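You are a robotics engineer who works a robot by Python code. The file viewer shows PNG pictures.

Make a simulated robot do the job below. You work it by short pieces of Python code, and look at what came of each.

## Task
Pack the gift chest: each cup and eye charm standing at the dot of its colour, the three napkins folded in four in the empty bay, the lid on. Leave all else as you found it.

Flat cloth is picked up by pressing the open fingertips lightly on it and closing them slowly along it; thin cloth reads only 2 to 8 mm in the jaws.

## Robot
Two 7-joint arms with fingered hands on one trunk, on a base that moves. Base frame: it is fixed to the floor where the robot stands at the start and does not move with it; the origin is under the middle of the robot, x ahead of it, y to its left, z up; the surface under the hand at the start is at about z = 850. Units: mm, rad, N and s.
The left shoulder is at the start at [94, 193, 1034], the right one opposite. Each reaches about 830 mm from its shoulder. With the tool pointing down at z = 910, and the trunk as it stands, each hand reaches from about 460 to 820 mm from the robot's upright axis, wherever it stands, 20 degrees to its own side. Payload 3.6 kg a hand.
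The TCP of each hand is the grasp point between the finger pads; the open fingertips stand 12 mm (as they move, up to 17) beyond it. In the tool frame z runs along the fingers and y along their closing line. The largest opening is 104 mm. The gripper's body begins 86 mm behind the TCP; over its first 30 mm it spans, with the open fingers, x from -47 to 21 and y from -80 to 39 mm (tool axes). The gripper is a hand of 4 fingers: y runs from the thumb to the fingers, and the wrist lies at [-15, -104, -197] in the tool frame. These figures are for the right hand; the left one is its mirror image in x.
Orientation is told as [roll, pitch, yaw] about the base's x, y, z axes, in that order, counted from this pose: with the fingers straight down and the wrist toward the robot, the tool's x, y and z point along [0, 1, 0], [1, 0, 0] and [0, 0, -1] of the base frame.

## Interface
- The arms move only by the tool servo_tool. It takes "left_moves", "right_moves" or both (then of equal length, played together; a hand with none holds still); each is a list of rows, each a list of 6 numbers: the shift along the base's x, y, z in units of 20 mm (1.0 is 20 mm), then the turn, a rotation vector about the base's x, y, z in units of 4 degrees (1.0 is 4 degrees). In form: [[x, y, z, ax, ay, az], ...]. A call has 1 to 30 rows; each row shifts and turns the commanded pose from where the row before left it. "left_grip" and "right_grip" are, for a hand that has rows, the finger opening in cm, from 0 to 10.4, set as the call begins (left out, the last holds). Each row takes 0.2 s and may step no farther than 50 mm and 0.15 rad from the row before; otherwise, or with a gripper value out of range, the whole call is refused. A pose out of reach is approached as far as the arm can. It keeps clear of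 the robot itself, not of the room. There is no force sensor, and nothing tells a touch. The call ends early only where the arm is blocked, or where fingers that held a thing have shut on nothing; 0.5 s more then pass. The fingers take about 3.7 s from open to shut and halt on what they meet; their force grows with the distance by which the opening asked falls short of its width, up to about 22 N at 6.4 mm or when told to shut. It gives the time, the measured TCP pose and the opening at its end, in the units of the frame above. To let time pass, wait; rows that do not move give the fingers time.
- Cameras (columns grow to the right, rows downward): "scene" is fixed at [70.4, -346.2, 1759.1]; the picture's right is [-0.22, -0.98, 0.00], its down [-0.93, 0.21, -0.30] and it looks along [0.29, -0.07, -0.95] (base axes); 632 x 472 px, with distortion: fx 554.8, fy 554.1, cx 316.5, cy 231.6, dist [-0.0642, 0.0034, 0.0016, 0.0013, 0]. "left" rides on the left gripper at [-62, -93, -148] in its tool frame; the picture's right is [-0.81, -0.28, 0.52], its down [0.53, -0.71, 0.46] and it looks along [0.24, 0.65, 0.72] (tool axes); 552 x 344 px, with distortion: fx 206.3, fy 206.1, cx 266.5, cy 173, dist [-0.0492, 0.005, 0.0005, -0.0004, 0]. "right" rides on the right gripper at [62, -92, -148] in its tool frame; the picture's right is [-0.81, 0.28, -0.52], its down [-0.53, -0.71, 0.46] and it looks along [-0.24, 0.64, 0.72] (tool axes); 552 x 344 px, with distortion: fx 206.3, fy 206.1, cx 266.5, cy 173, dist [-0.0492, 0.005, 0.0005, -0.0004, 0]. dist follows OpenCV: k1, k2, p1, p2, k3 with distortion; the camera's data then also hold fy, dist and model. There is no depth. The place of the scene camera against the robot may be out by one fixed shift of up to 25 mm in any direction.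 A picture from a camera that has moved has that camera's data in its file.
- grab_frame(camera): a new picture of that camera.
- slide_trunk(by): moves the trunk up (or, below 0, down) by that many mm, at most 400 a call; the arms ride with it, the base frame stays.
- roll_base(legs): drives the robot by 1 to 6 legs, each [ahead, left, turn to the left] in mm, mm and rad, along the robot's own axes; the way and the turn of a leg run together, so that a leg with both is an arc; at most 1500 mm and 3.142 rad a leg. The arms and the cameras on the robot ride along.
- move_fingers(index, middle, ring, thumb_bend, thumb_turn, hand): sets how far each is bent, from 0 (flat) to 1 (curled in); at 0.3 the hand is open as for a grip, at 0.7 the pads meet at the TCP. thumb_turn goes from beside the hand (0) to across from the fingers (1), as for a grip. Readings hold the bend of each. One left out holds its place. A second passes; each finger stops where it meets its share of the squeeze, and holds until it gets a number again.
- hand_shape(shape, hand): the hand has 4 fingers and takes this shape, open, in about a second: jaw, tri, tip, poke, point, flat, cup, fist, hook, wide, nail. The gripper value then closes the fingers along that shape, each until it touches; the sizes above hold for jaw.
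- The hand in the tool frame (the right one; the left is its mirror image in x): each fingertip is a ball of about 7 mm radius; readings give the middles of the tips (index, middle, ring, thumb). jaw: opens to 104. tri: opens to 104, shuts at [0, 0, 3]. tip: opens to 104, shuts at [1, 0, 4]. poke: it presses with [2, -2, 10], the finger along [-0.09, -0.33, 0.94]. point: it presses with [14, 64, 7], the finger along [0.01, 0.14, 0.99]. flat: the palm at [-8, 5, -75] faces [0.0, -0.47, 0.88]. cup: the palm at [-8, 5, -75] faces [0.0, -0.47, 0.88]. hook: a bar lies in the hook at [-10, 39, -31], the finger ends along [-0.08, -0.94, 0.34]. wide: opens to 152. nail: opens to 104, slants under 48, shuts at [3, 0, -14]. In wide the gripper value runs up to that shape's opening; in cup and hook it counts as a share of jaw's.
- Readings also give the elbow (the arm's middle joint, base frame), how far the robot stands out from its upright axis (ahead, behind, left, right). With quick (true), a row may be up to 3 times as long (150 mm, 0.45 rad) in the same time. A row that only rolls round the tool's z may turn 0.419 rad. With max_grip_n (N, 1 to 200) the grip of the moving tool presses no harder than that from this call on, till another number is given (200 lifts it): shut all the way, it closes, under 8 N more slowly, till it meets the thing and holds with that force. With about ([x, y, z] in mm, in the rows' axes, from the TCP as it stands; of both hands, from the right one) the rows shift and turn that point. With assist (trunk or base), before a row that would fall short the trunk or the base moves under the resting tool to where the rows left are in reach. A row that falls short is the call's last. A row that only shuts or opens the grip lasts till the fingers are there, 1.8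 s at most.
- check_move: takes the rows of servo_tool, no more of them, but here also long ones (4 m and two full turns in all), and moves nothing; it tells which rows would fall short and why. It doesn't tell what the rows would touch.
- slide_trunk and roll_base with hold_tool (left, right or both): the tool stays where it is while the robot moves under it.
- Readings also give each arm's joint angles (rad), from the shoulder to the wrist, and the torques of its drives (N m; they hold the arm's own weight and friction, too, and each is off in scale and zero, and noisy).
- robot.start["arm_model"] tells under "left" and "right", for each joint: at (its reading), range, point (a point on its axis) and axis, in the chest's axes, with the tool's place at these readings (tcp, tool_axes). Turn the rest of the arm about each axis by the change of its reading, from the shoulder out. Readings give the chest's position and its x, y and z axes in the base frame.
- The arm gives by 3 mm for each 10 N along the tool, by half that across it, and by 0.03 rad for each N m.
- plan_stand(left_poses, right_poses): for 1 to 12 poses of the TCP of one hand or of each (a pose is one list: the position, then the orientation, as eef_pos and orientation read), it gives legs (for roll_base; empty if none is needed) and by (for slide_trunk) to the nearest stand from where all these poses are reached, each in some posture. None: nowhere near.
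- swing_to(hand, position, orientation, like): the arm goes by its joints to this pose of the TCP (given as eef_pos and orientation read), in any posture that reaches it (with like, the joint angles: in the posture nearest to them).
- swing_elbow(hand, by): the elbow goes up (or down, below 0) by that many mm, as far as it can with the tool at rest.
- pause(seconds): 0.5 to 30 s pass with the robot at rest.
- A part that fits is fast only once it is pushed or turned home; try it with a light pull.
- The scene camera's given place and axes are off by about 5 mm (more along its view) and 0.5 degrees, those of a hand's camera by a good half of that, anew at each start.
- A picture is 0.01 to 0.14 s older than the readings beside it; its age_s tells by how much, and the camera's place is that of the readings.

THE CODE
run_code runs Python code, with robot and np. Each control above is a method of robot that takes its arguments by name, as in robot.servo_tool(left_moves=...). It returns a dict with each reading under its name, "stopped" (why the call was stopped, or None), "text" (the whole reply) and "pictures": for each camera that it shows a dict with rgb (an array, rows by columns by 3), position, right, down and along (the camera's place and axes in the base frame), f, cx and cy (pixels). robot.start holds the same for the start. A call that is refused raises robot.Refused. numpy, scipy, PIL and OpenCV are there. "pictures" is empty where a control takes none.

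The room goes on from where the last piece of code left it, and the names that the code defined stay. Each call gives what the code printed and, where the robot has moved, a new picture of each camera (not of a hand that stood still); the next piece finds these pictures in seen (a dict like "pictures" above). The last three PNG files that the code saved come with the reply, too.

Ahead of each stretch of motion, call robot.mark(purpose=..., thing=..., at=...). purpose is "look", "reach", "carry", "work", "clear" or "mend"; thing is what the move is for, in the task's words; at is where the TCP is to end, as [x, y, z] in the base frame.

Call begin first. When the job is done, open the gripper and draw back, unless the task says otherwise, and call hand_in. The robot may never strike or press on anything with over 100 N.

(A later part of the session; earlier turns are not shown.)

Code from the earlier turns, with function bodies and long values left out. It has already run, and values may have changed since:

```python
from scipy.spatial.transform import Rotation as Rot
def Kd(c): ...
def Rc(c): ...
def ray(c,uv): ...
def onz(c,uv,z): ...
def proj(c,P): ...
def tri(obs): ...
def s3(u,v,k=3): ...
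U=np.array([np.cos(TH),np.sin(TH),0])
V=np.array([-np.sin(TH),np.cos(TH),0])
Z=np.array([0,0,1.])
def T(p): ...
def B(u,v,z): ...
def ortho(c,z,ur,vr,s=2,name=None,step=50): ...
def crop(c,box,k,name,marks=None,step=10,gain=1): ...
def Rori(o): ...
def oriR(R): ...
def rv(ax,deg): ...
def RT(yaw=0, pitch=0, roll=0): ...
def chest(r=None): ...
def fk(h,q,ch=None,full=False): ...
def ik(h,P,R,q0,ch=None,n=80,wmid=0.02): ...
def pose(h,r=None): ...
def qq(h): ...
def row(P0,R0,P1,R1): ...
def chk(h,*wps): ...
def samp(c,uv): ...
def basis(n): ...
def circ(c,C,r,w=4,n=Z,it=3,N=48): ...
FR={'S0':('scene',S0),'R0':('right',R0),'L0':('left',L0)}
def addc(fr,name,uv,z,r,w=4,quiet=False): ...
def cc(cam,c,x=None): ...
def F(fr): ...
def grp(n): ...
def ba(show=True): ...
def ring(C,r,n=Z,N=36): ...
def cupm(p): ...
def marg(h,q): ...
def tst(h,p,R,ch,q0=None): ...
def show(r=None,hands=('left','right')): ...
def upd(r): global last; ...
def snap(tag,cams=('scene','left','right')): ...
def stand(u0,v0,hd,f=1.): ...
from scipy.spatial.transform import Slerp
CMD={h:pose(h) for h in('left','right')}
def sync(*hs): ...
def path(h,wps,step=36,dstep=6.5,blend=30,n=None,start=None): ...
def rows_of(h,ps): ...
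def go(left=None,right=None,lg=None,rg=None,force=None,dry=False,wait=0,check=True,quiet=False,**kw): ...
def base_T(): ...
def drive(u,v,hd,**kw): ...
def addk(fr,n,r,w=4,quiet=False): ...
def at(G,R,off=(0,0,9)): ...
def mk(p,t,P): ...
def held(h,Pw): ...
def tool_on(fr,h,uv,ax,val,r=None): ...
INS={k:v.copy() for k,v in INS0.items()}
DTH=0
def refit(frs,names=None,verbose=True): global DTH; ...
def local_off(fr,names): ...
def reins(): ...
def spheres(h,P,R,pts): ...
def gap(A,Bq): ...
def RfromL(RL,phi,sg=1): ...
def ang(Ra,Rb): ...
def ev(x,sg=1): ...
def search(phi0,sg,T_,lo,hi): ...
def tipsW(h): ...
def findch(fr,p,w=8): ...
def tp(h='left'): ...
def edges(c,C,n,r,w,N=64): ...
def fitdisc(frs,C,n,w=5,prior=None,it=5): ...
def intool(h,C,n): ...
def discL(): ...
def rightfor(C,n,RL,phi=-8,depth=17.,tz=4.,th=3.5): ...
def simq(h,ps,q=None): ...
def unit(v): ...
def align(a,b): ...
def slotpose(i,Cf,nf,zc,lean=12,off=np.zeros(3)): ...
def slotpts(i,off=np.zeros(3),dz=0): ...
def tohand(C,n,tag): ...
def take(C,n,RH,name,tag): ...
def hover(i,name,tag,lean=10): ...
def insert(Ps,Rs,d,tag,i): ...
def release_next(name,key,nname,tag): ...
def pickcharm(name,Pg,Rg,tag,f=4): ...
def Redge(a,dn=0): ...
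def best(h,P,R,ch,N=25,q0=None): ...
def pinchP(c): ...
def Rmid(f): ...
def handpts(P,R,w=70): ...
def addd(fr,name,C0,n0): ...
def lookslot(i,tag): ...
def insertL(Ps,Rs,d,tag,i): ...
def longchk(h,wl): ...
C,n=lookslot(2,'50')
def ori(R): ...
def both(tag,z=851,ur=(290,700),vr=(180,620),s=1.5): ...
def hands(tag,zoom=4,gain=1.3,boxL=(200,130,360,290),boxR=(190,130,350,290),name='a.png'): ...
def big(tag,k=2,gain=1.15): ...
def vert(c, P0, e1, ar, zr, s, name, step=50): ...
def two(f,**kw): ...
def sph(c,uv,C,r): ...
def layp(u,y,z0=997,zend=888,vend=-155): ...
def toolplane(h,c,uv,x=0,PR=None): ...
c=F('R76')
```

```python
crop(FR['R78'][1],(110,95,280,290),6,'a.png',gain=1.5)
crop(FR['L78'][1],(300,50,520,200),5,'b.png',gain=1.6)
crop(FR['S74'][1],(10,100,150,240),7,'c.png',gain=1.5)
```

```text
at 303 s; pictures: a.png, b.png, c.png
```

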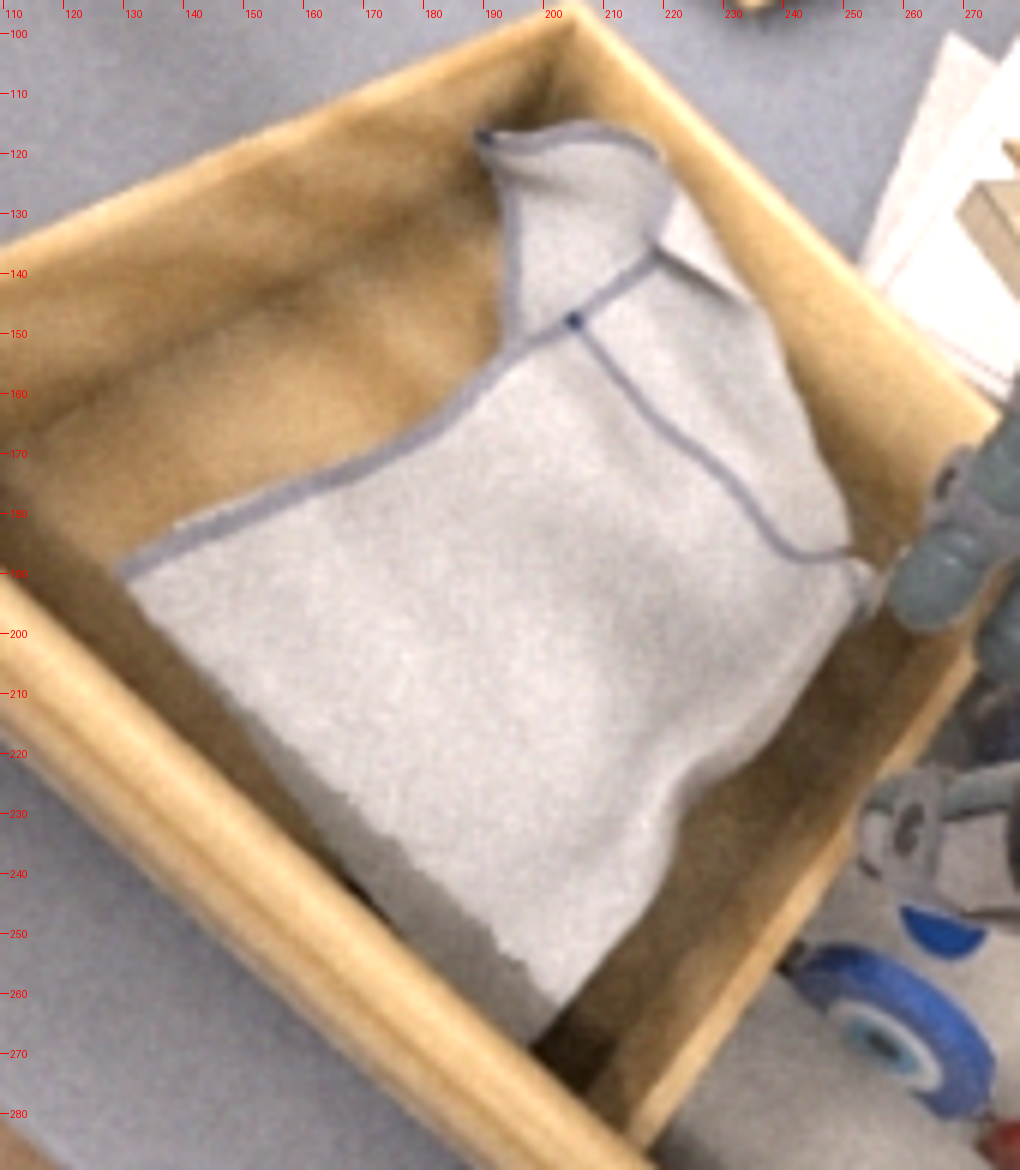

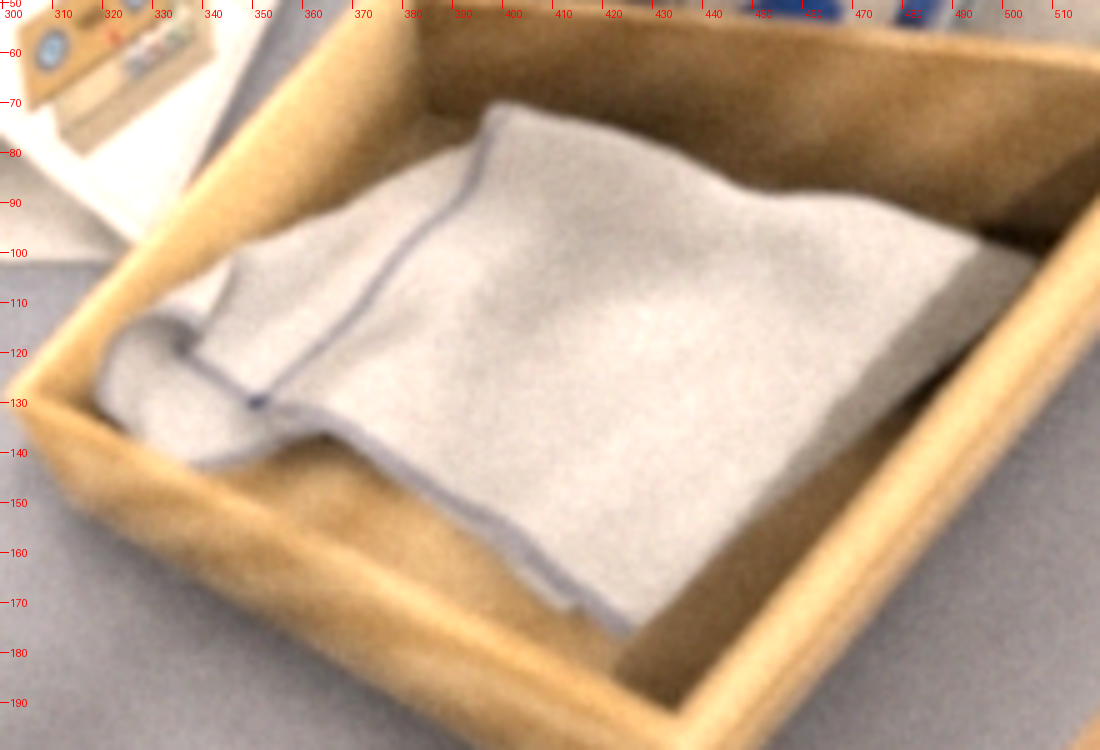

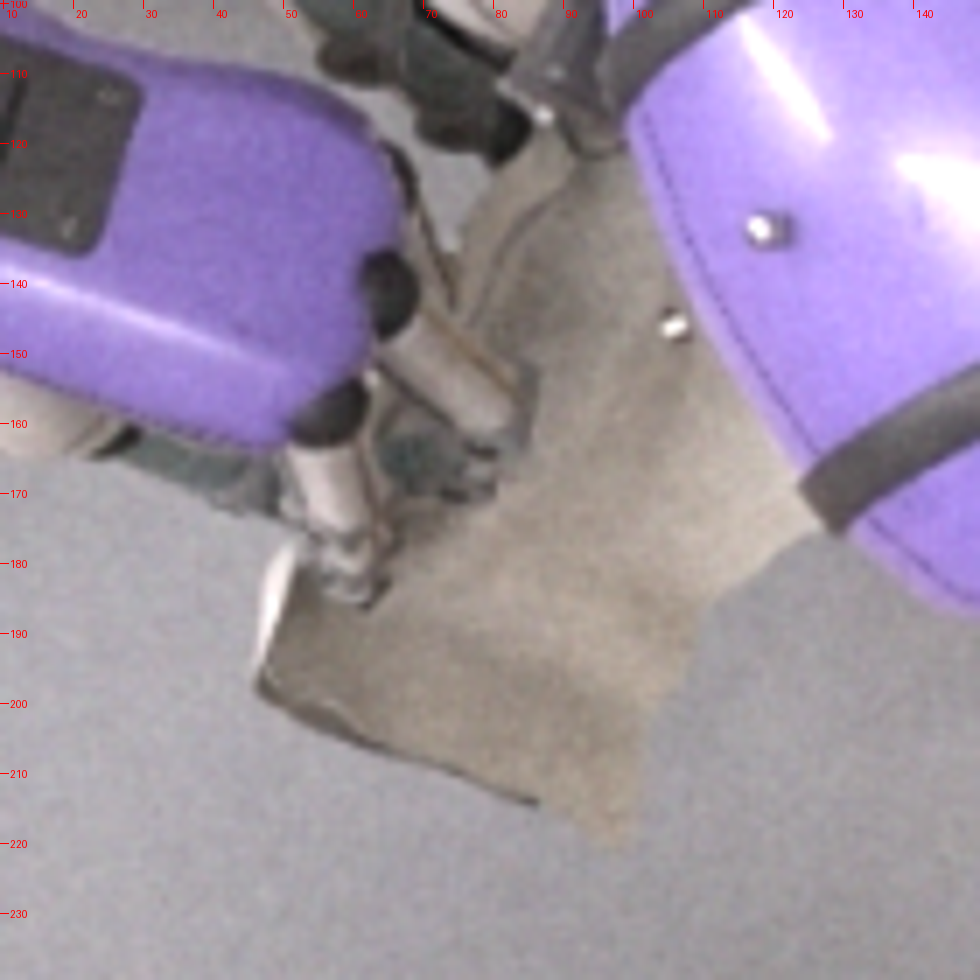

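```python
p,e=tri([(F('R78'),(129.5,189.5)),(F('L78'),(425,177.5))]);print('A corner',T(p),e)
p,e=tri([(F('R78'),(205,148)),(F('L78'),(350.5,130))]);print('dot',T(p),e)
p,e=tri([(F('R78'),(138.5,182)),(F('L78'),(412,171.5))]);print('D corner',T(p),e)
c=F('R56');PR=(B(600.4,264.7,894.8),RT(0))
for uv in ((253,253),(277,255),(283,258),(295,261),(310,255),(335,236),(352,222)): print(uv,toolplane('right',c,uv,0,PR),toolplane('right',c,uv,5,PR))
ortho(F('R78'),918,(330,590),(-230,30),3.5,'a.png',step=10)
print(INS['c'],DTH)
```

```text
A corner [382.5 -43.7 855.4] [0.7, 0.7]
dot [520.  -59.  864.5] [0.1, 0.1]
D corner [398.9 -42.4 856.9] [0.1, 0.1]
(253, 253) [  0.  -37.3   4.3] [  5.  -41.7  -7.1]
(277, 255) [  0.  -45.5 -32.9] [  5.  -49.2 -41.5]
(283, 258) [  0.  -48.7 -40.7] [  5.  -52.2 -48.7]
(295, 261) [  0.  -52.5 -53.3] [  5.  -55.7 -60.3]
(310, 255) [  0.  -51.2 -65.1] [  5.  -54.5 -71.2]
(335, 236) [  0.  -44.8 -81.2] [  5.  -48.6 -86.2]
(352, 222) [  0.  -40.5 -91. ] [  5.  -44.6 -95.2]
[ 320.4 -408.1  876.7] 0.17140945630928728
at 303 s; pictures: a.png
```

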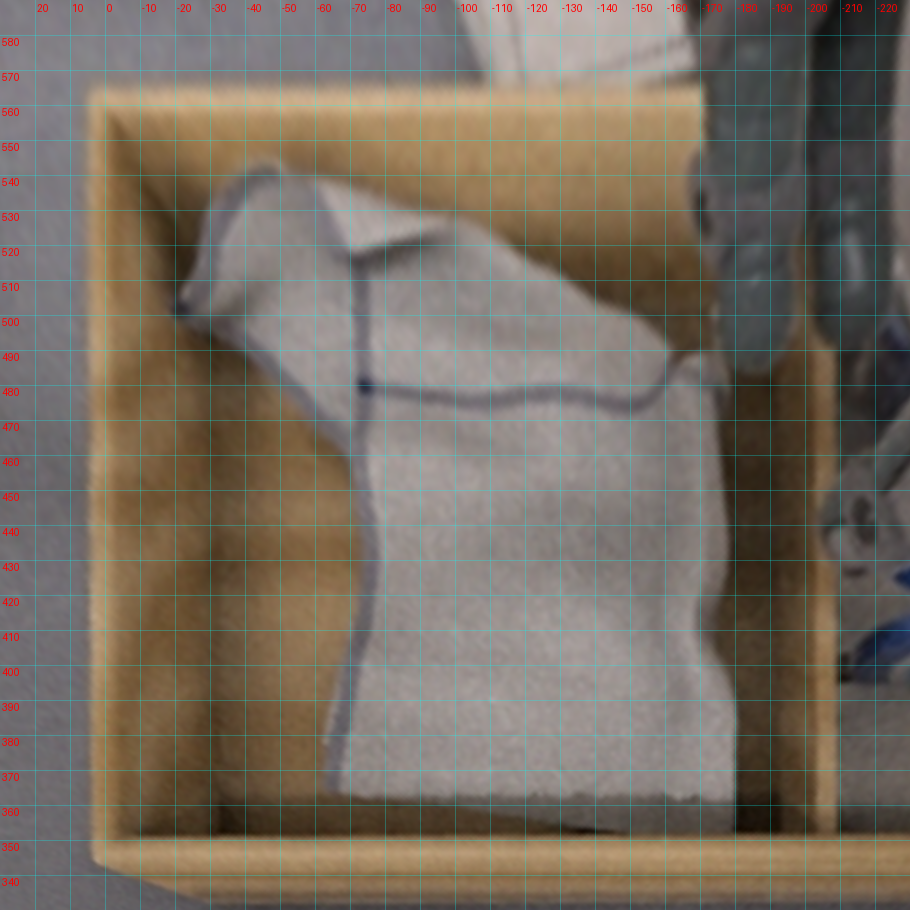

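```python
mk('mend','white napkin',B(420,-68,866))
go(right=[(B(418,-85,960),RT(-6)),(B(420,-68,915),RT(-10),24),(B(420,-68,866.3),RT(-10),14)],left=[(B(420,235,1030),RT(-45))],rg=43,lg=43)
show();snap('79')
go(right=[],rg=0,force=16,wait=8)
show();snap('80');hands('79',name='a.png');hands('80',name='b.png')
```

```text
left T [ 420.1  234.3 1029.8] err [ 0.1 -0.7 -0.2] [-0.1  0.2  0.2] w 41.2 t 305.9
right T [420.4 -68.5 868.5] err [ 0.4 -0.5  2.2] [-0.1 -0.3  0.1] w 42.8 t 305.9
t 305.9 stopped None
left T [ 420.1  234.3 1029.8] rpyT [ -0.2   0.  -44.8] w 41.2 tri q [1.913, 0.988, -1.419, 2.112, 1.354, -1.058, 0.38] elbT [ 204.   563.4 1199. ]
   bend [0.53, 0.54, 0.95, 0.54, 1.0] tips [[-9.3, 29.0, 3.9], [9.2, 28.1, 4.3], [24.1, -7.6, -56.1], [0.2, -29.4, 2.4]]
right T [420.4 -68.5 868.5] rpyT [ 0.1 -0.3 -9.9] w 42.8 tri q [1.112, 0.956, -1.059, 2.166, 0.424, -1.417, 1.281] elbT [ 155.  -307.8 1065. ]
   bend [0.54, 0.54, 0.95, 0.54, 1.0] tips [[9.1, 27.9, 4.4], [-8.7, 28.2, 4.5], [-24.7, -7.0, -55.5], [-0.1, -29.6, 3.4]]
right T [420.7 -69.4 869.1] err [ 0.7 -1.4  2.8] [ 0.  -0.2  0.1] w 0.0 t 309.9
t 309.9 stopped None
left T [ 419.8  234.3 1030. ] rpyT [ -0.2   0.  -44.8] w 41.2 tri q [1.915, 0.988, -1.419, 2.112, 1.353, -1.058, 0.382] elbT [ 204.   563.4 1199. ]
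   bend [0.53, 0.54, 0.95, 0.54, 1.0] tips [[-9.3, 29.0, 3.9], [9.2, 28.1, 4.3], [24.1, -7.6, -56.1], [0.2, -29.4, 2.4]]
right T [420.7 -69.4 869.1] rpyT [ 0.1 -0.2 -9.9] w 0.0 tri q [1.114, 0.958, -1.058, 2.164, 0.429, -1.417, 1.278] elbT [ 155.  -307.8 1065. ]
   bend [0.7, 0.71, 1.0, 0.68, 1.0] tips [[9.5, 2.3, 5.1], [-6.7, 1.8, 4.0], [-24.7, -4.1, -66.0], [-0.2, -11.8, 3.5]]
at 310 s; pictures: scene, right, left, a.png, b.png
```

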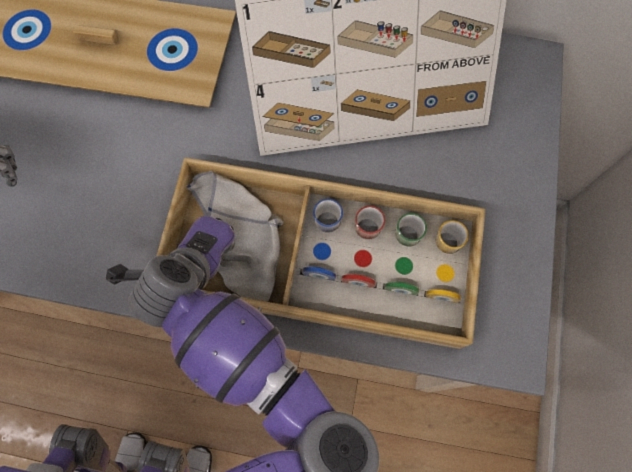

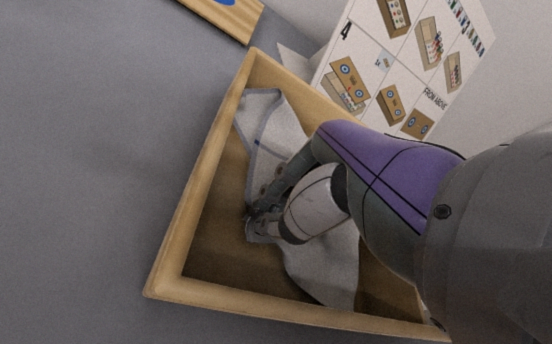

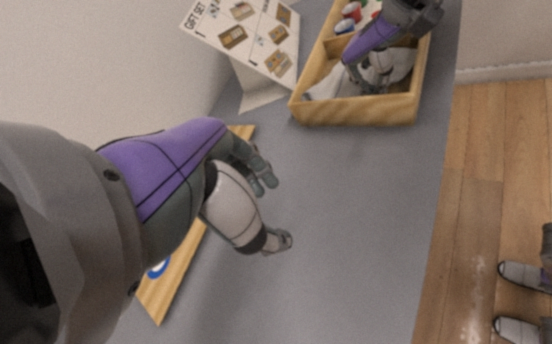

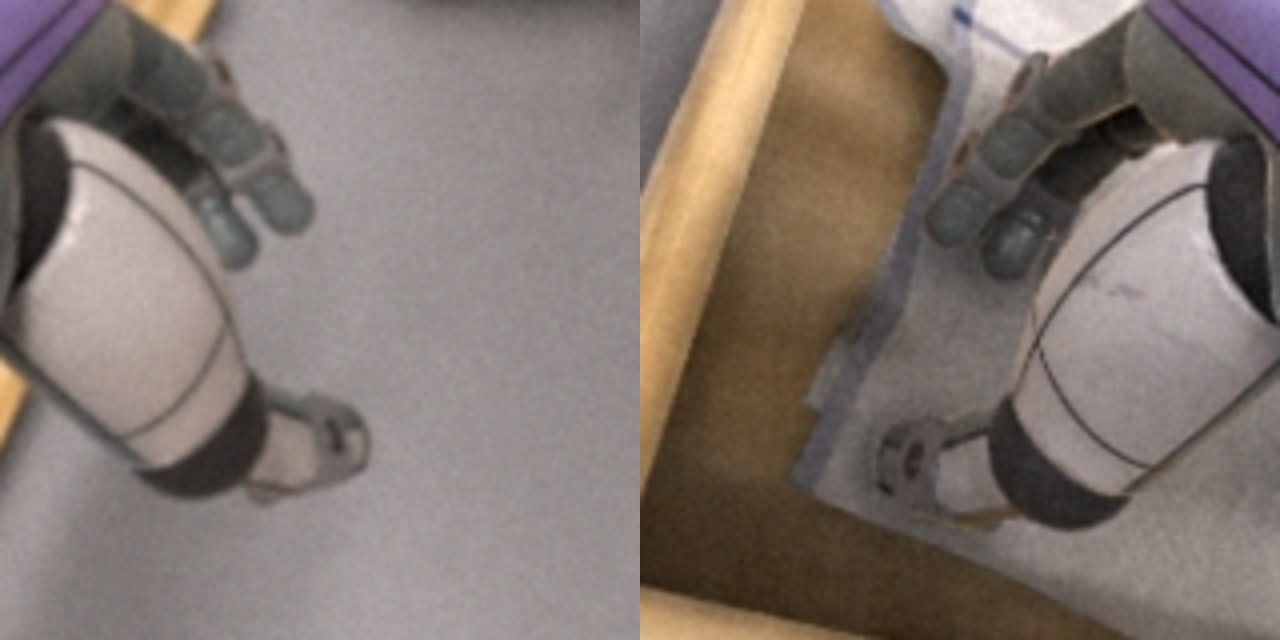

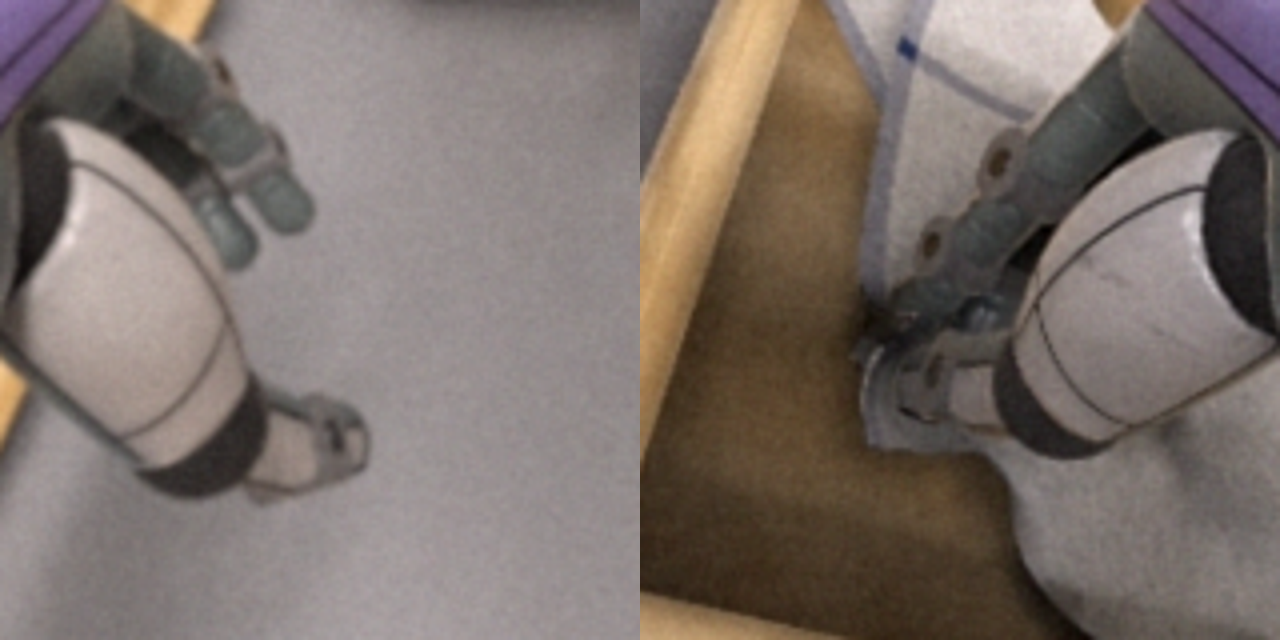

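```python
mk('mend','white napkin',B(430,60,1200))
go(right=[(B(430,-75,930),RT(-10),20),(B(440,-70,1050),RT(-5,10)),(B(440,0,1160),RT(0,30)),(B(440,70,1200),RT(5,40))],left=[(B(400,400,1060),RT(-45,25))],step=30,wait=2)
show();snap('81');big('81');crop(FR['S81'][1],(0,60,330,330),3,'c.png',gain=1.3,step=20)
```

```text
left T [ 400.   399.  1060.5] err [ 0.  -1.   0.5] [0.  0.2 0.1] w 41.2 t 313.6
right T [ 440.3   69.5 1200.1] err [ 0.3 -0.5  0.1] [ 0.   0.  -0.1] w 0.0 t 313.6
t 313.6 stopped None
left T [ 400.   399.  1060.5] rpyT [ -0.2 -24.9 -44.8] w 41.2 tri q [1.723, 1.656, -1.363, 2.098, 2.187, -0.536, -0.724] elbT [  11.6  630.4 1215. ]
   bend [0.53, 0.54, 0.95, 0.54, 1.0] tips [[-9.3, 29.0, 3.9], [9.2, 28.1, 4.3], [24.1, -7.6, -56.1], [0.2, -29.4, 2.4]]
right T [ 440.3   69.5 1200.1] rpyT [ -0.  -40.    4.9] w 0.0 tri q [1.759, 0.597, -1.009, 2.463, 0.344, -1.85, 1.194] elbT [ 283.9 -220.4 1161. ]
   bend [0.7, 0.71, 1.0, 0.69, 1.0] tips [[9.5, 2.3, 5.1], [-6.7, 1.8, 4.0], [-24.7, -4.1, -66.0], [-0.2, -11.8, 3.5]]
at 314 s; pictures: scene, right, left, a.png, b.png, c.png
```

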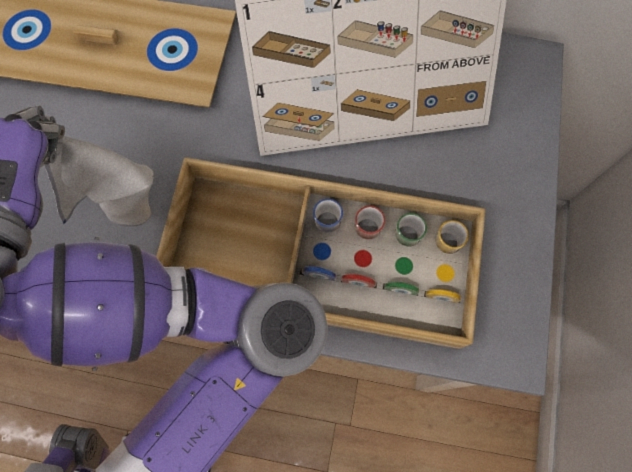

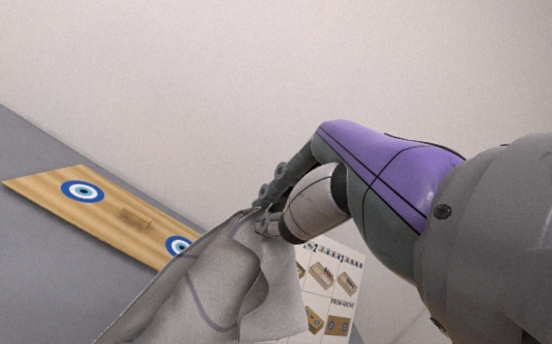

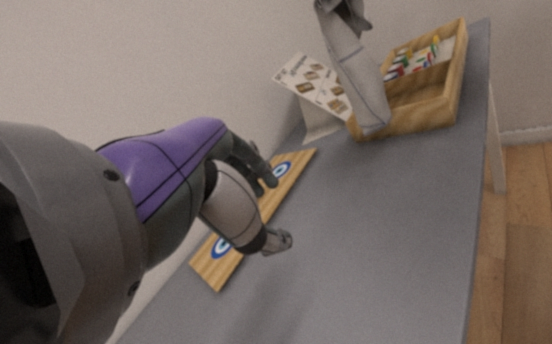

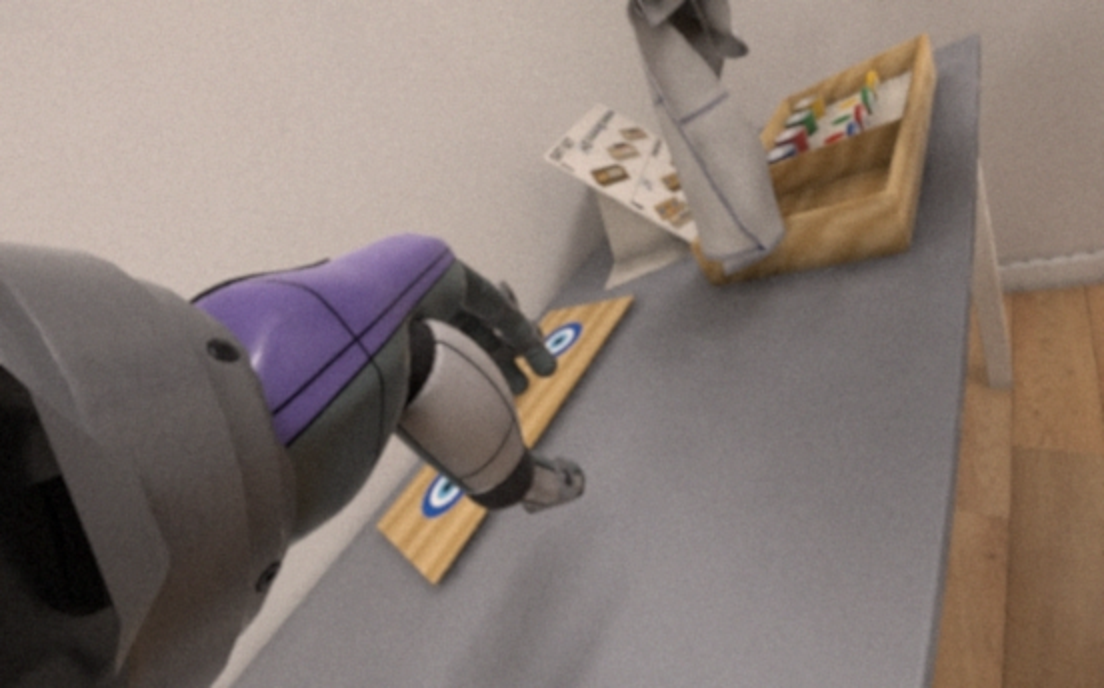

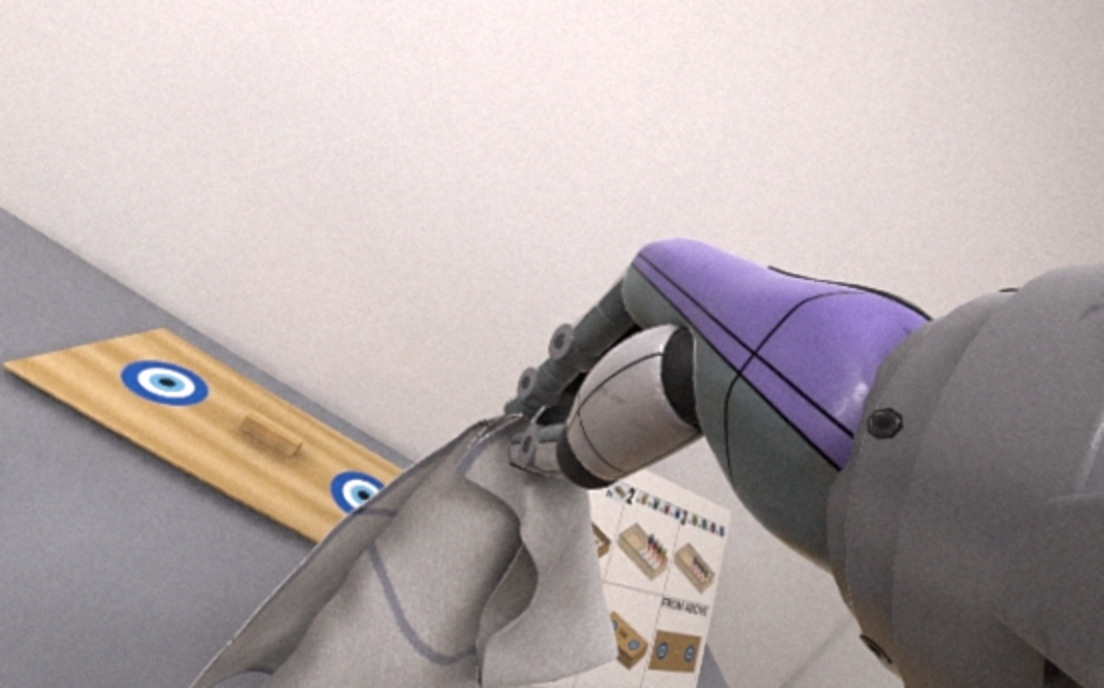

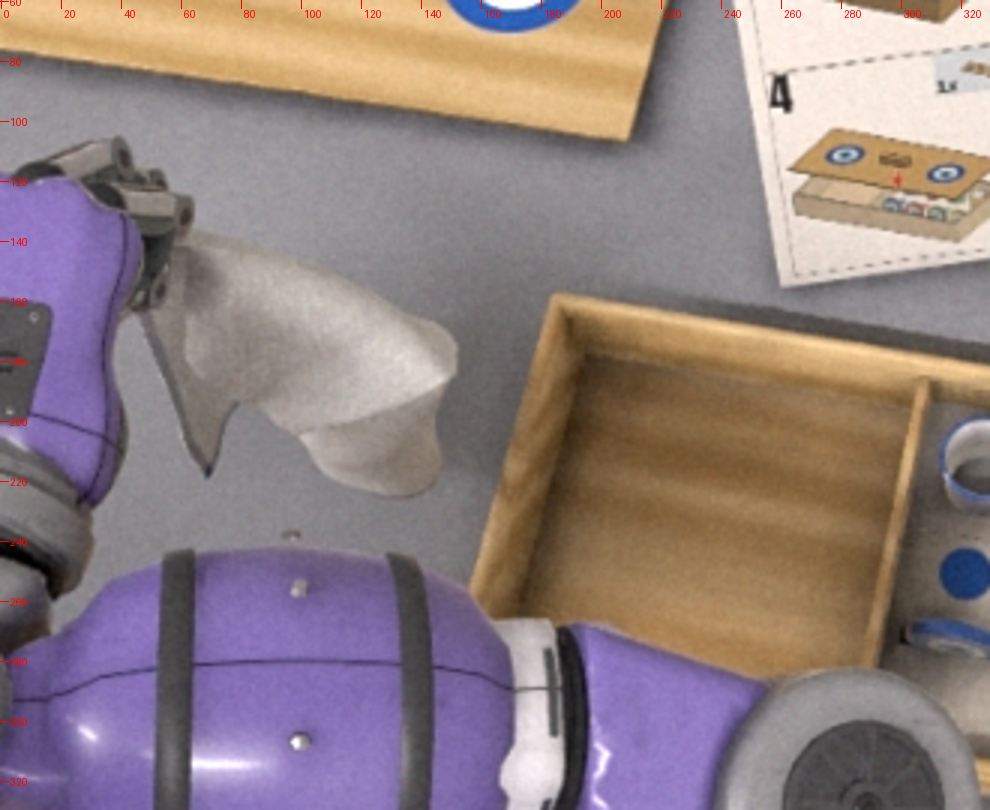

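```python
crop(FR['L81'][1],(300,0,420,150),7,'a.png',gain=1.7)
crop(FR['S81'][1],(30,120,170,240),7,'b.png',gain=1.5)
p,e=tri([(F('L81'),(381,124)),(F('S81'),(68.5,216))]);print('NL',T(p),e)
print(T(np.array(F('L81')['position'])),T(np.array(F('S81')['position'])))
```

```text
NL [413.2 134.9 968.6] [0.9, 0.9]
[ 251.7  462.1 1157.3] [ 207.7 -279.3 1753. ]
at 314 s; pictures: a.png, b.png
```

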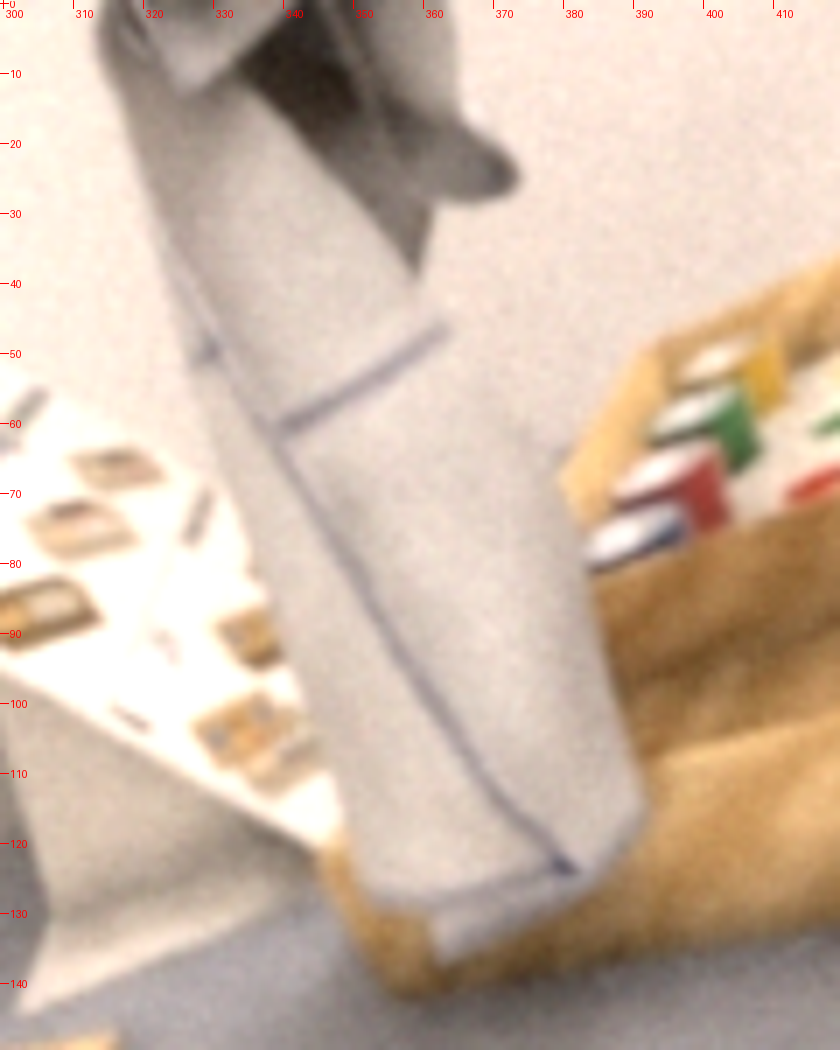

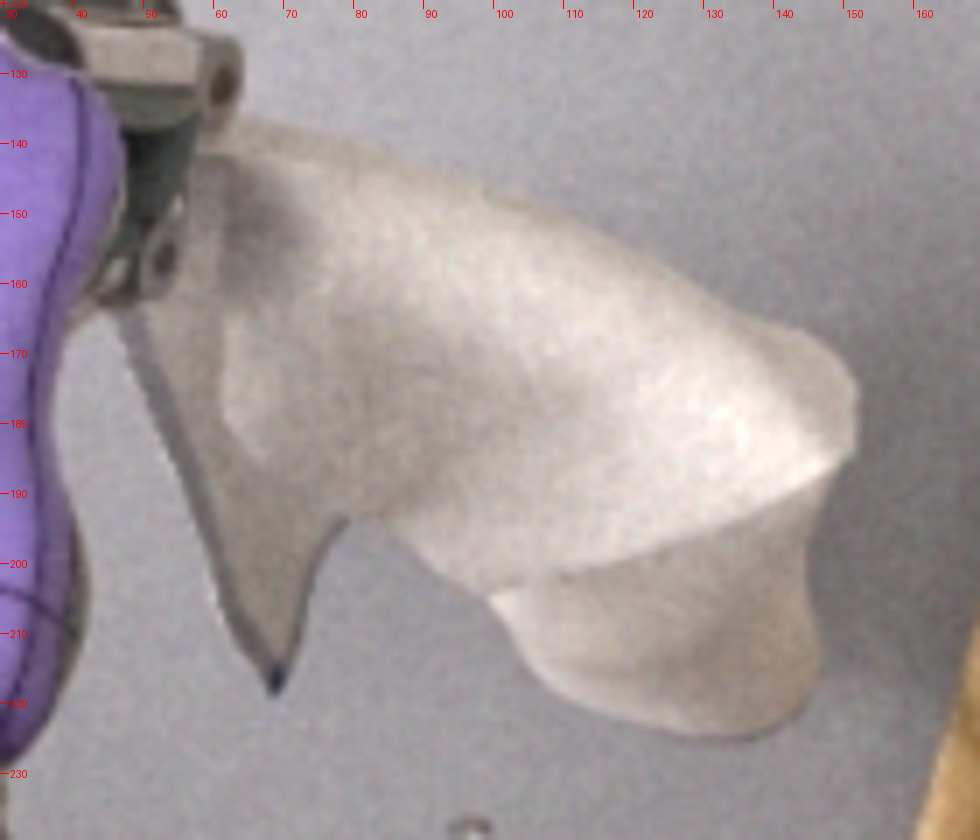

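```python
def epi(c1,uv,c2,poly,zr=(840,1300)):
    # point on the ray of uv (camera 1) whose picture in camera 2 lies on the polyline
    poly=np.array(poly,float);o=np.array(c1['position'],float);d=ray(c1,uv);best=None
    for t in np.arange(40,1500,1.):
        P=o+d*t
        if not zr[0]<P[2]<zr[1]: continue
        if (P-np.array(c2['position']))@np.array(c2['along'])<20: continue
        q=proj(c2,P)
        for a,b in zip(poly[:-1],poly[1:]):
            s=np.clip((q-a)@(b-a)/((b-a)@(b-a)),0,1);e=np.linalg.norm(q-a-s*(b-a))
            if best is None or e<best[0]: best=(e,P,q)
    return best[1],round(best[0],1),best[2].round(1)
S,Lc=F('S81'),F('L81')
pts=[]
for uv in ((73.5,205),(78,193.5)):
    P,e,q=epi(S,uv,Lc,[(381,125),(366,128),(352,129)]);print('near',T(P),e,q);pts.append(P)
for uv in ((62,208),(58,193),(50,170)):
    P,e,q=epi(S,uv,Lc,[(381,124),(368,111),(351,82),(339,62),(329,48)]);print('left',T(P),e,q);pts.append(P)
NL=tri([(F('L81'),(381,124)),(F('S81'),(68.5,216))])[0]
e1=unit(pts[1]-NL);e2=unit(pts[3]-NL);n=unit(np.cross(e1,e2));print(T(e1*100),T(e2*100),T(n*100),ang(e1,e2))
```

```text
near [433.6 134.6 966.5] 0.1 [369.2 127.4]
near [452.6 133.  967.9] 0.1 [359.4 128.6]
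left [418.7 137.  991.7] 0.0 [371.5 114.5]
left [ 428.7  129.1 1030.3] 0.1 [358.3  94.6]
left [ 440.   117.2 1089.6] 0.1 [339.3  62.6]
Traceback (most recent call last):
  File "code120", line 20, in <module>
    e1=unit(pts[1]-NL);e2=unit(pts[3]-NL);n=unit(np.cross(e1,e2));print(T(e1*100),T(e2*100),T(n*100),ang(e1,e2))
                                                                                                     ~~~^^^^^^^
  File "code27", line 16, in ang
    def ang(Ra,Rb): return np.degrees(np.linalg.norm(Rot.from_matrix(Ra@Rb.T).as_rotvec()))
                                                     ~~~~~~~~~~~~~~~^^^^^^^^^
ValueError: Expected `matrix` to have shape (3, 3) or (N, 3, 3), got ()
at 314 s; pictures: none, as the robot has not moved
```

```python
def Ryz(y,z):
    z=unit(z);y=unit(y-z*(y@z));return np.stack([np.cross(y,z),y,z],1)
a=np.radians(35);zd=np.cos(a)*U-np.sin(a)*Z
Rg=Ryz(-V,zd);G=B(429,134,985)
wl=[(B(370,230,1040),None),(G-zd*55,Rg)]
wl[0]=(wl[0][0],Slerp([0,1],Rot.from_matrix([CMD['left'][1],Rg]))(0.7).as_matrix())
for x in simq('left',path('left',wl+[(G,Rg)]))[::3]: print(x)
go(left=wl+[(G,Rg)],dry=True)
```

```text
([1.7, 1.65, -1.35, 2.14, 2.12, -0.5, -0.71], np.float64(0.0), [13.0, 630.0, 1215.0])
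([1.61, 1.56, -1.28, 2.38, 1.42, -0.43, -0.3], np.float64(0.0), [40.0, 629.0, 1207.0])
([1.55, 1.35, -1.25, 2.49, 0.76, -0.65, 0.02], np.float64(30.4), [99.0, 616.0, 1177.0])
([1.5, 0.91, -1.33, 2.49, 0.4, -1.01, -0.08], np.float64(20.9), [200.0, 548.0, 1114.0])
([1.44, 0.79, -1.36, 2.32, 0.33, -0.9, -0.2], np.float64(0.0), [216.0, 521.0, 1090.0])
13 rows: left hand would fall short: row 7, 8, 9 (row 7: joint 4 at its end (1 is at the shoulder); short by 22.0 mm and 0.105 rad; another posture of the arm reaches the last pose; with assist the robot looks for a place from which the rows are in reach)
left fingertips at the last pose, as now bent (base frame): [[433.0, -74.0, 976.0], [443.0, -77.0, 991.0], [420.0, -29.0, 1038.0], [460.0, -22.0, 984.0]]
at 316 s; pictures: scene
```

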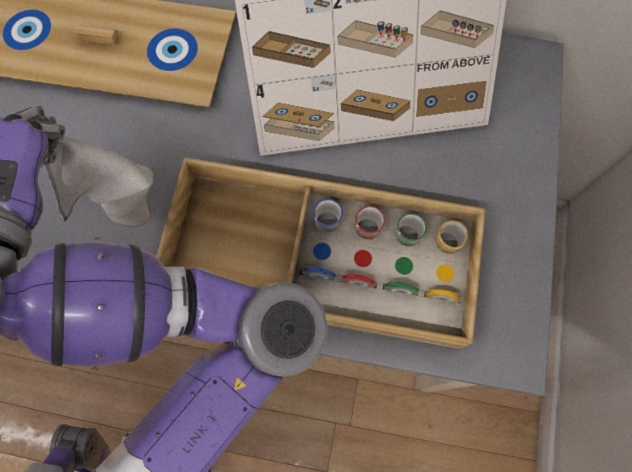

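```python
dS=90*U+50*V;G=B(429,134,985)+dS
wl=[(B(430,270,1045),Slerp([0,1],Rot.from_matrix([CMD['left'][1],Rg]))(0.7).as_matrix()),(G-zd*60,Rg)]
mk('mend','white napkin',G)
go(left=wl,right=[(CMD['right'][0]+dS,None)],lg=34,wait=3)
show();snap('82')
crop(FR['L82'][1],(200,100,400,290),5,'a.png',gain=1.5,marks=[proj(F('L82'),NL+dS),proj(F('L82'),G)])
crop(FR['S82'][1],(0,50,160,210),6,'b.png',gain=1.5,marks=[proj(F('S82'),NL+dS),proj(F('S82'),G)])
```

```text
left T [ 469.6  182.7 1019.7] err [-0.3 -1.3  0.3] [-0.  -0.   0.1] w 35.6 t 318.8
right T [ 530.5  119.4 1200.1] err [ 0.5 -0.6  0.1] [0.  0.1 0. ] w 0.0 t 318.8
t 318.8 stopped None
left T [ 469.6  182.7 1019.7] rpyT [ 55.    0.  -89.9] w 35.6 tri q [1.658, 0.944, -1.429, 2.243, 0.572, -0.71, -0.281] elbT [ 204.9  553.9 1147. ]
   bend [0.57, 0.57, 0.95, 0.56, 1.0] tips [[-8.5, 23.6, 4.7], [9.2, 24.1, 4.1], [25.0, -7.3, -54.9], [0.1, -24.9, 2.8]]
right T [ 530.5  119.4 1200.1] rpyT [  0.  -39.9   5. ] w 0.0 tri q [1.78, 0.438, -1.086, 2.075, 0.246, -1.616, 1.133] elbT [ 304.7 -175.4 1162. ]
   bend [0.7, 0.71, 1.0, 0.69, 1.0] tips [[9.5, 2.3, 5.1], [-6.7, 1.8, 4.0], [-24.7, -4.1, -66.0], [-0.2, -11.8, 3.5]]
at 319 s; pictures: scene, right, left, a.png, b.png
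```

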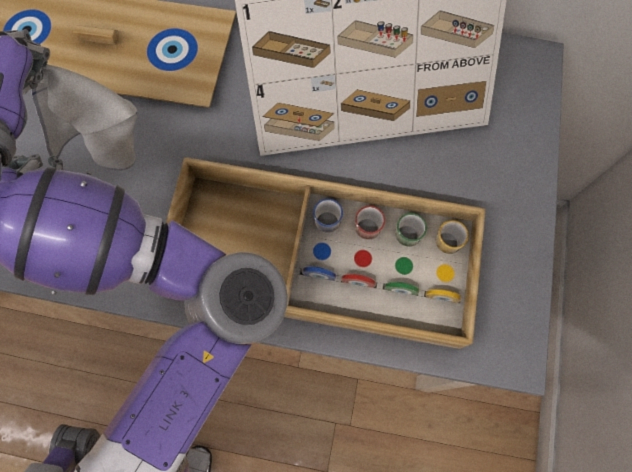

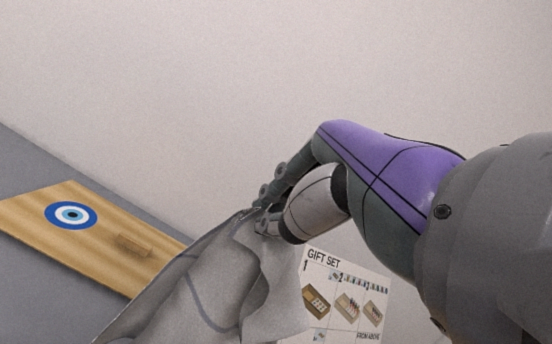

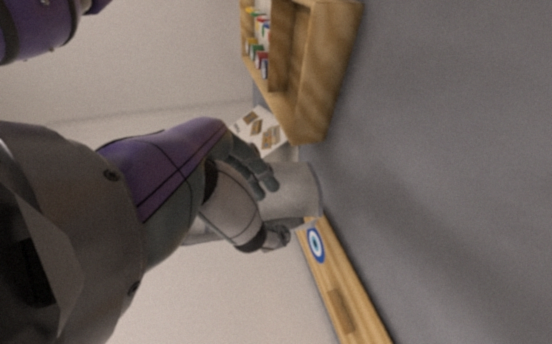

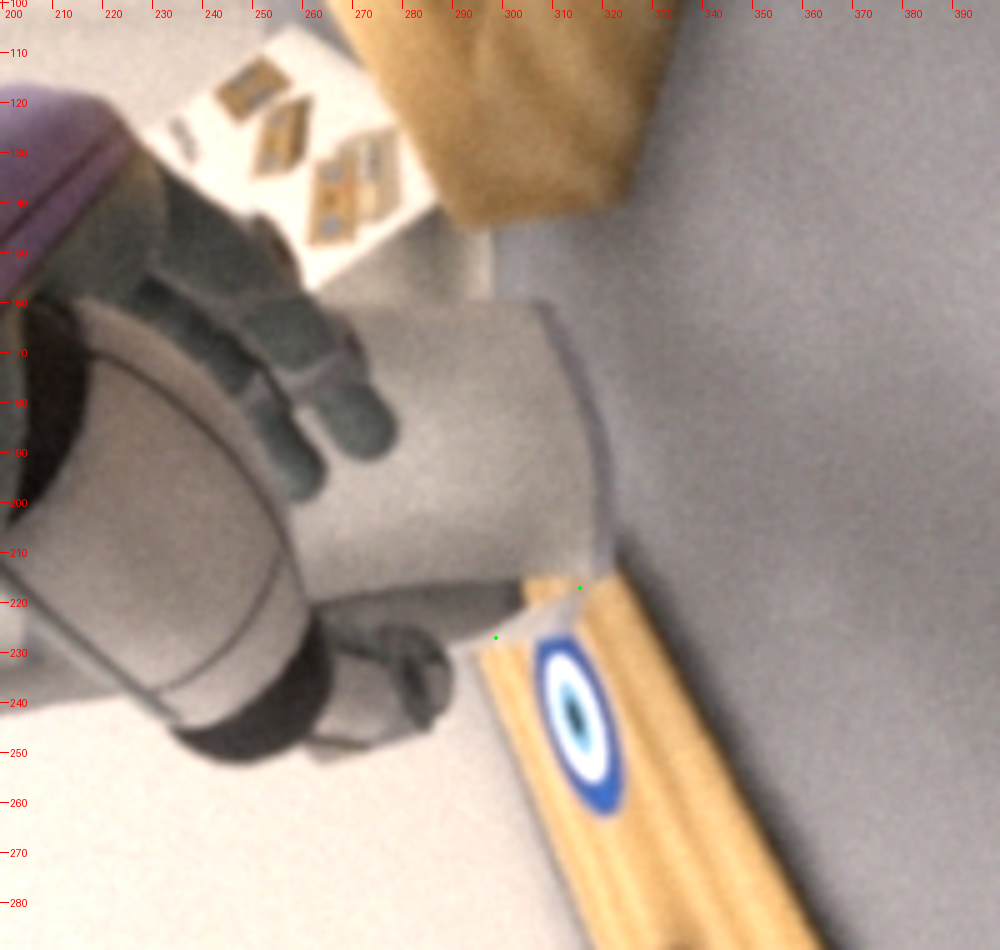

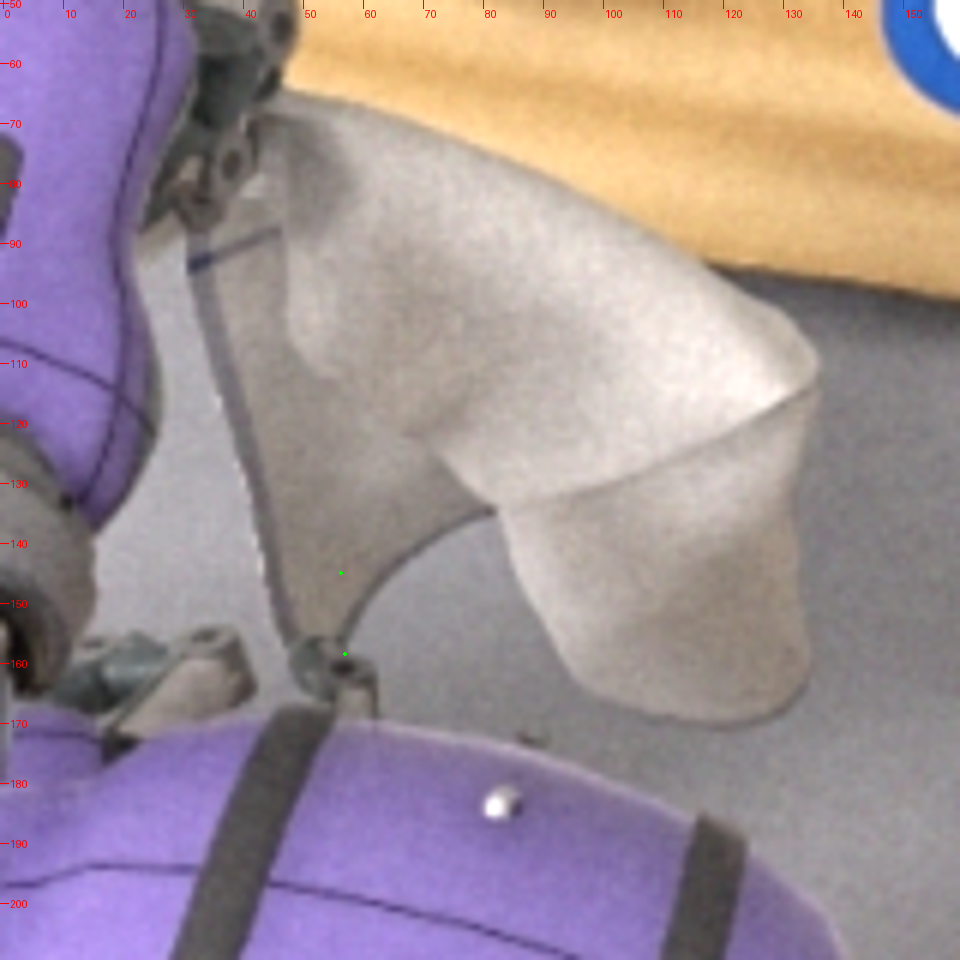

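```python
G=G+B(-3,2,-2)
go(left=[(G,Rg)],step=18)
snap('83')
go(left=[],lg=0,force=16,wait=7)
show();snap('84')
crop(FR['L83'][1],(220,140,360,280),6,'a.png',gain=1.5);crop(FR['L84'][1],(220,140,360,280),6,'b.png',gain=1.5)
crop(FR['S84'][1],(0,70,140,190),7,'c.png',gain=1.5)
```

```text
left T [516.1 184.9 983.5] err [ 0.1 -1.1  0.5] [-0.  -0.   0.1] w 35.6 t 321.5
left T [515.9 185.  983.9] err [-0.1 -1.   0.9] [-0.  -0.   0.1] w 0.0 t 325.1
t 325.1 stopped None
left T [515.9 185.  983.9] rpyT [ 55.    0.  -89.9] w 0.0 tri q [1.646, 0.873, -1.491, 2.026, 0.569, -0.56, -0.34] elbT [ 218.8  539.3 1138. ]
   bend [0.71, 0.7, 1.0, 0.7, 1.0] tips [[-8.9, -1.6, 3.1], [6.9, 2.9, 4.3], [24.8, -4.2, -66.1], [0.6, -5.8, 4.4]]
right T [ 530.5  119.5 1199.5] rpyT [  0.  -39.9   5. ] w 0.0 tri q [1.778, 0.438, -1.086, 2.075, 0.244, -1.616, 1.134] elbT [ 304.7 -175.4 1162. ]
   bend [0.7, 0.71, 1.0, 0.69, 1.0] tips [[9.5, 2.3, 5.1], [-6.8, 2.6, 5.3], [-24.7, -4.1, -66.0], [1.5, -12.0, 3.7]]
at 325 s; pictures: scene, left, a.png, b.png, c.png
```

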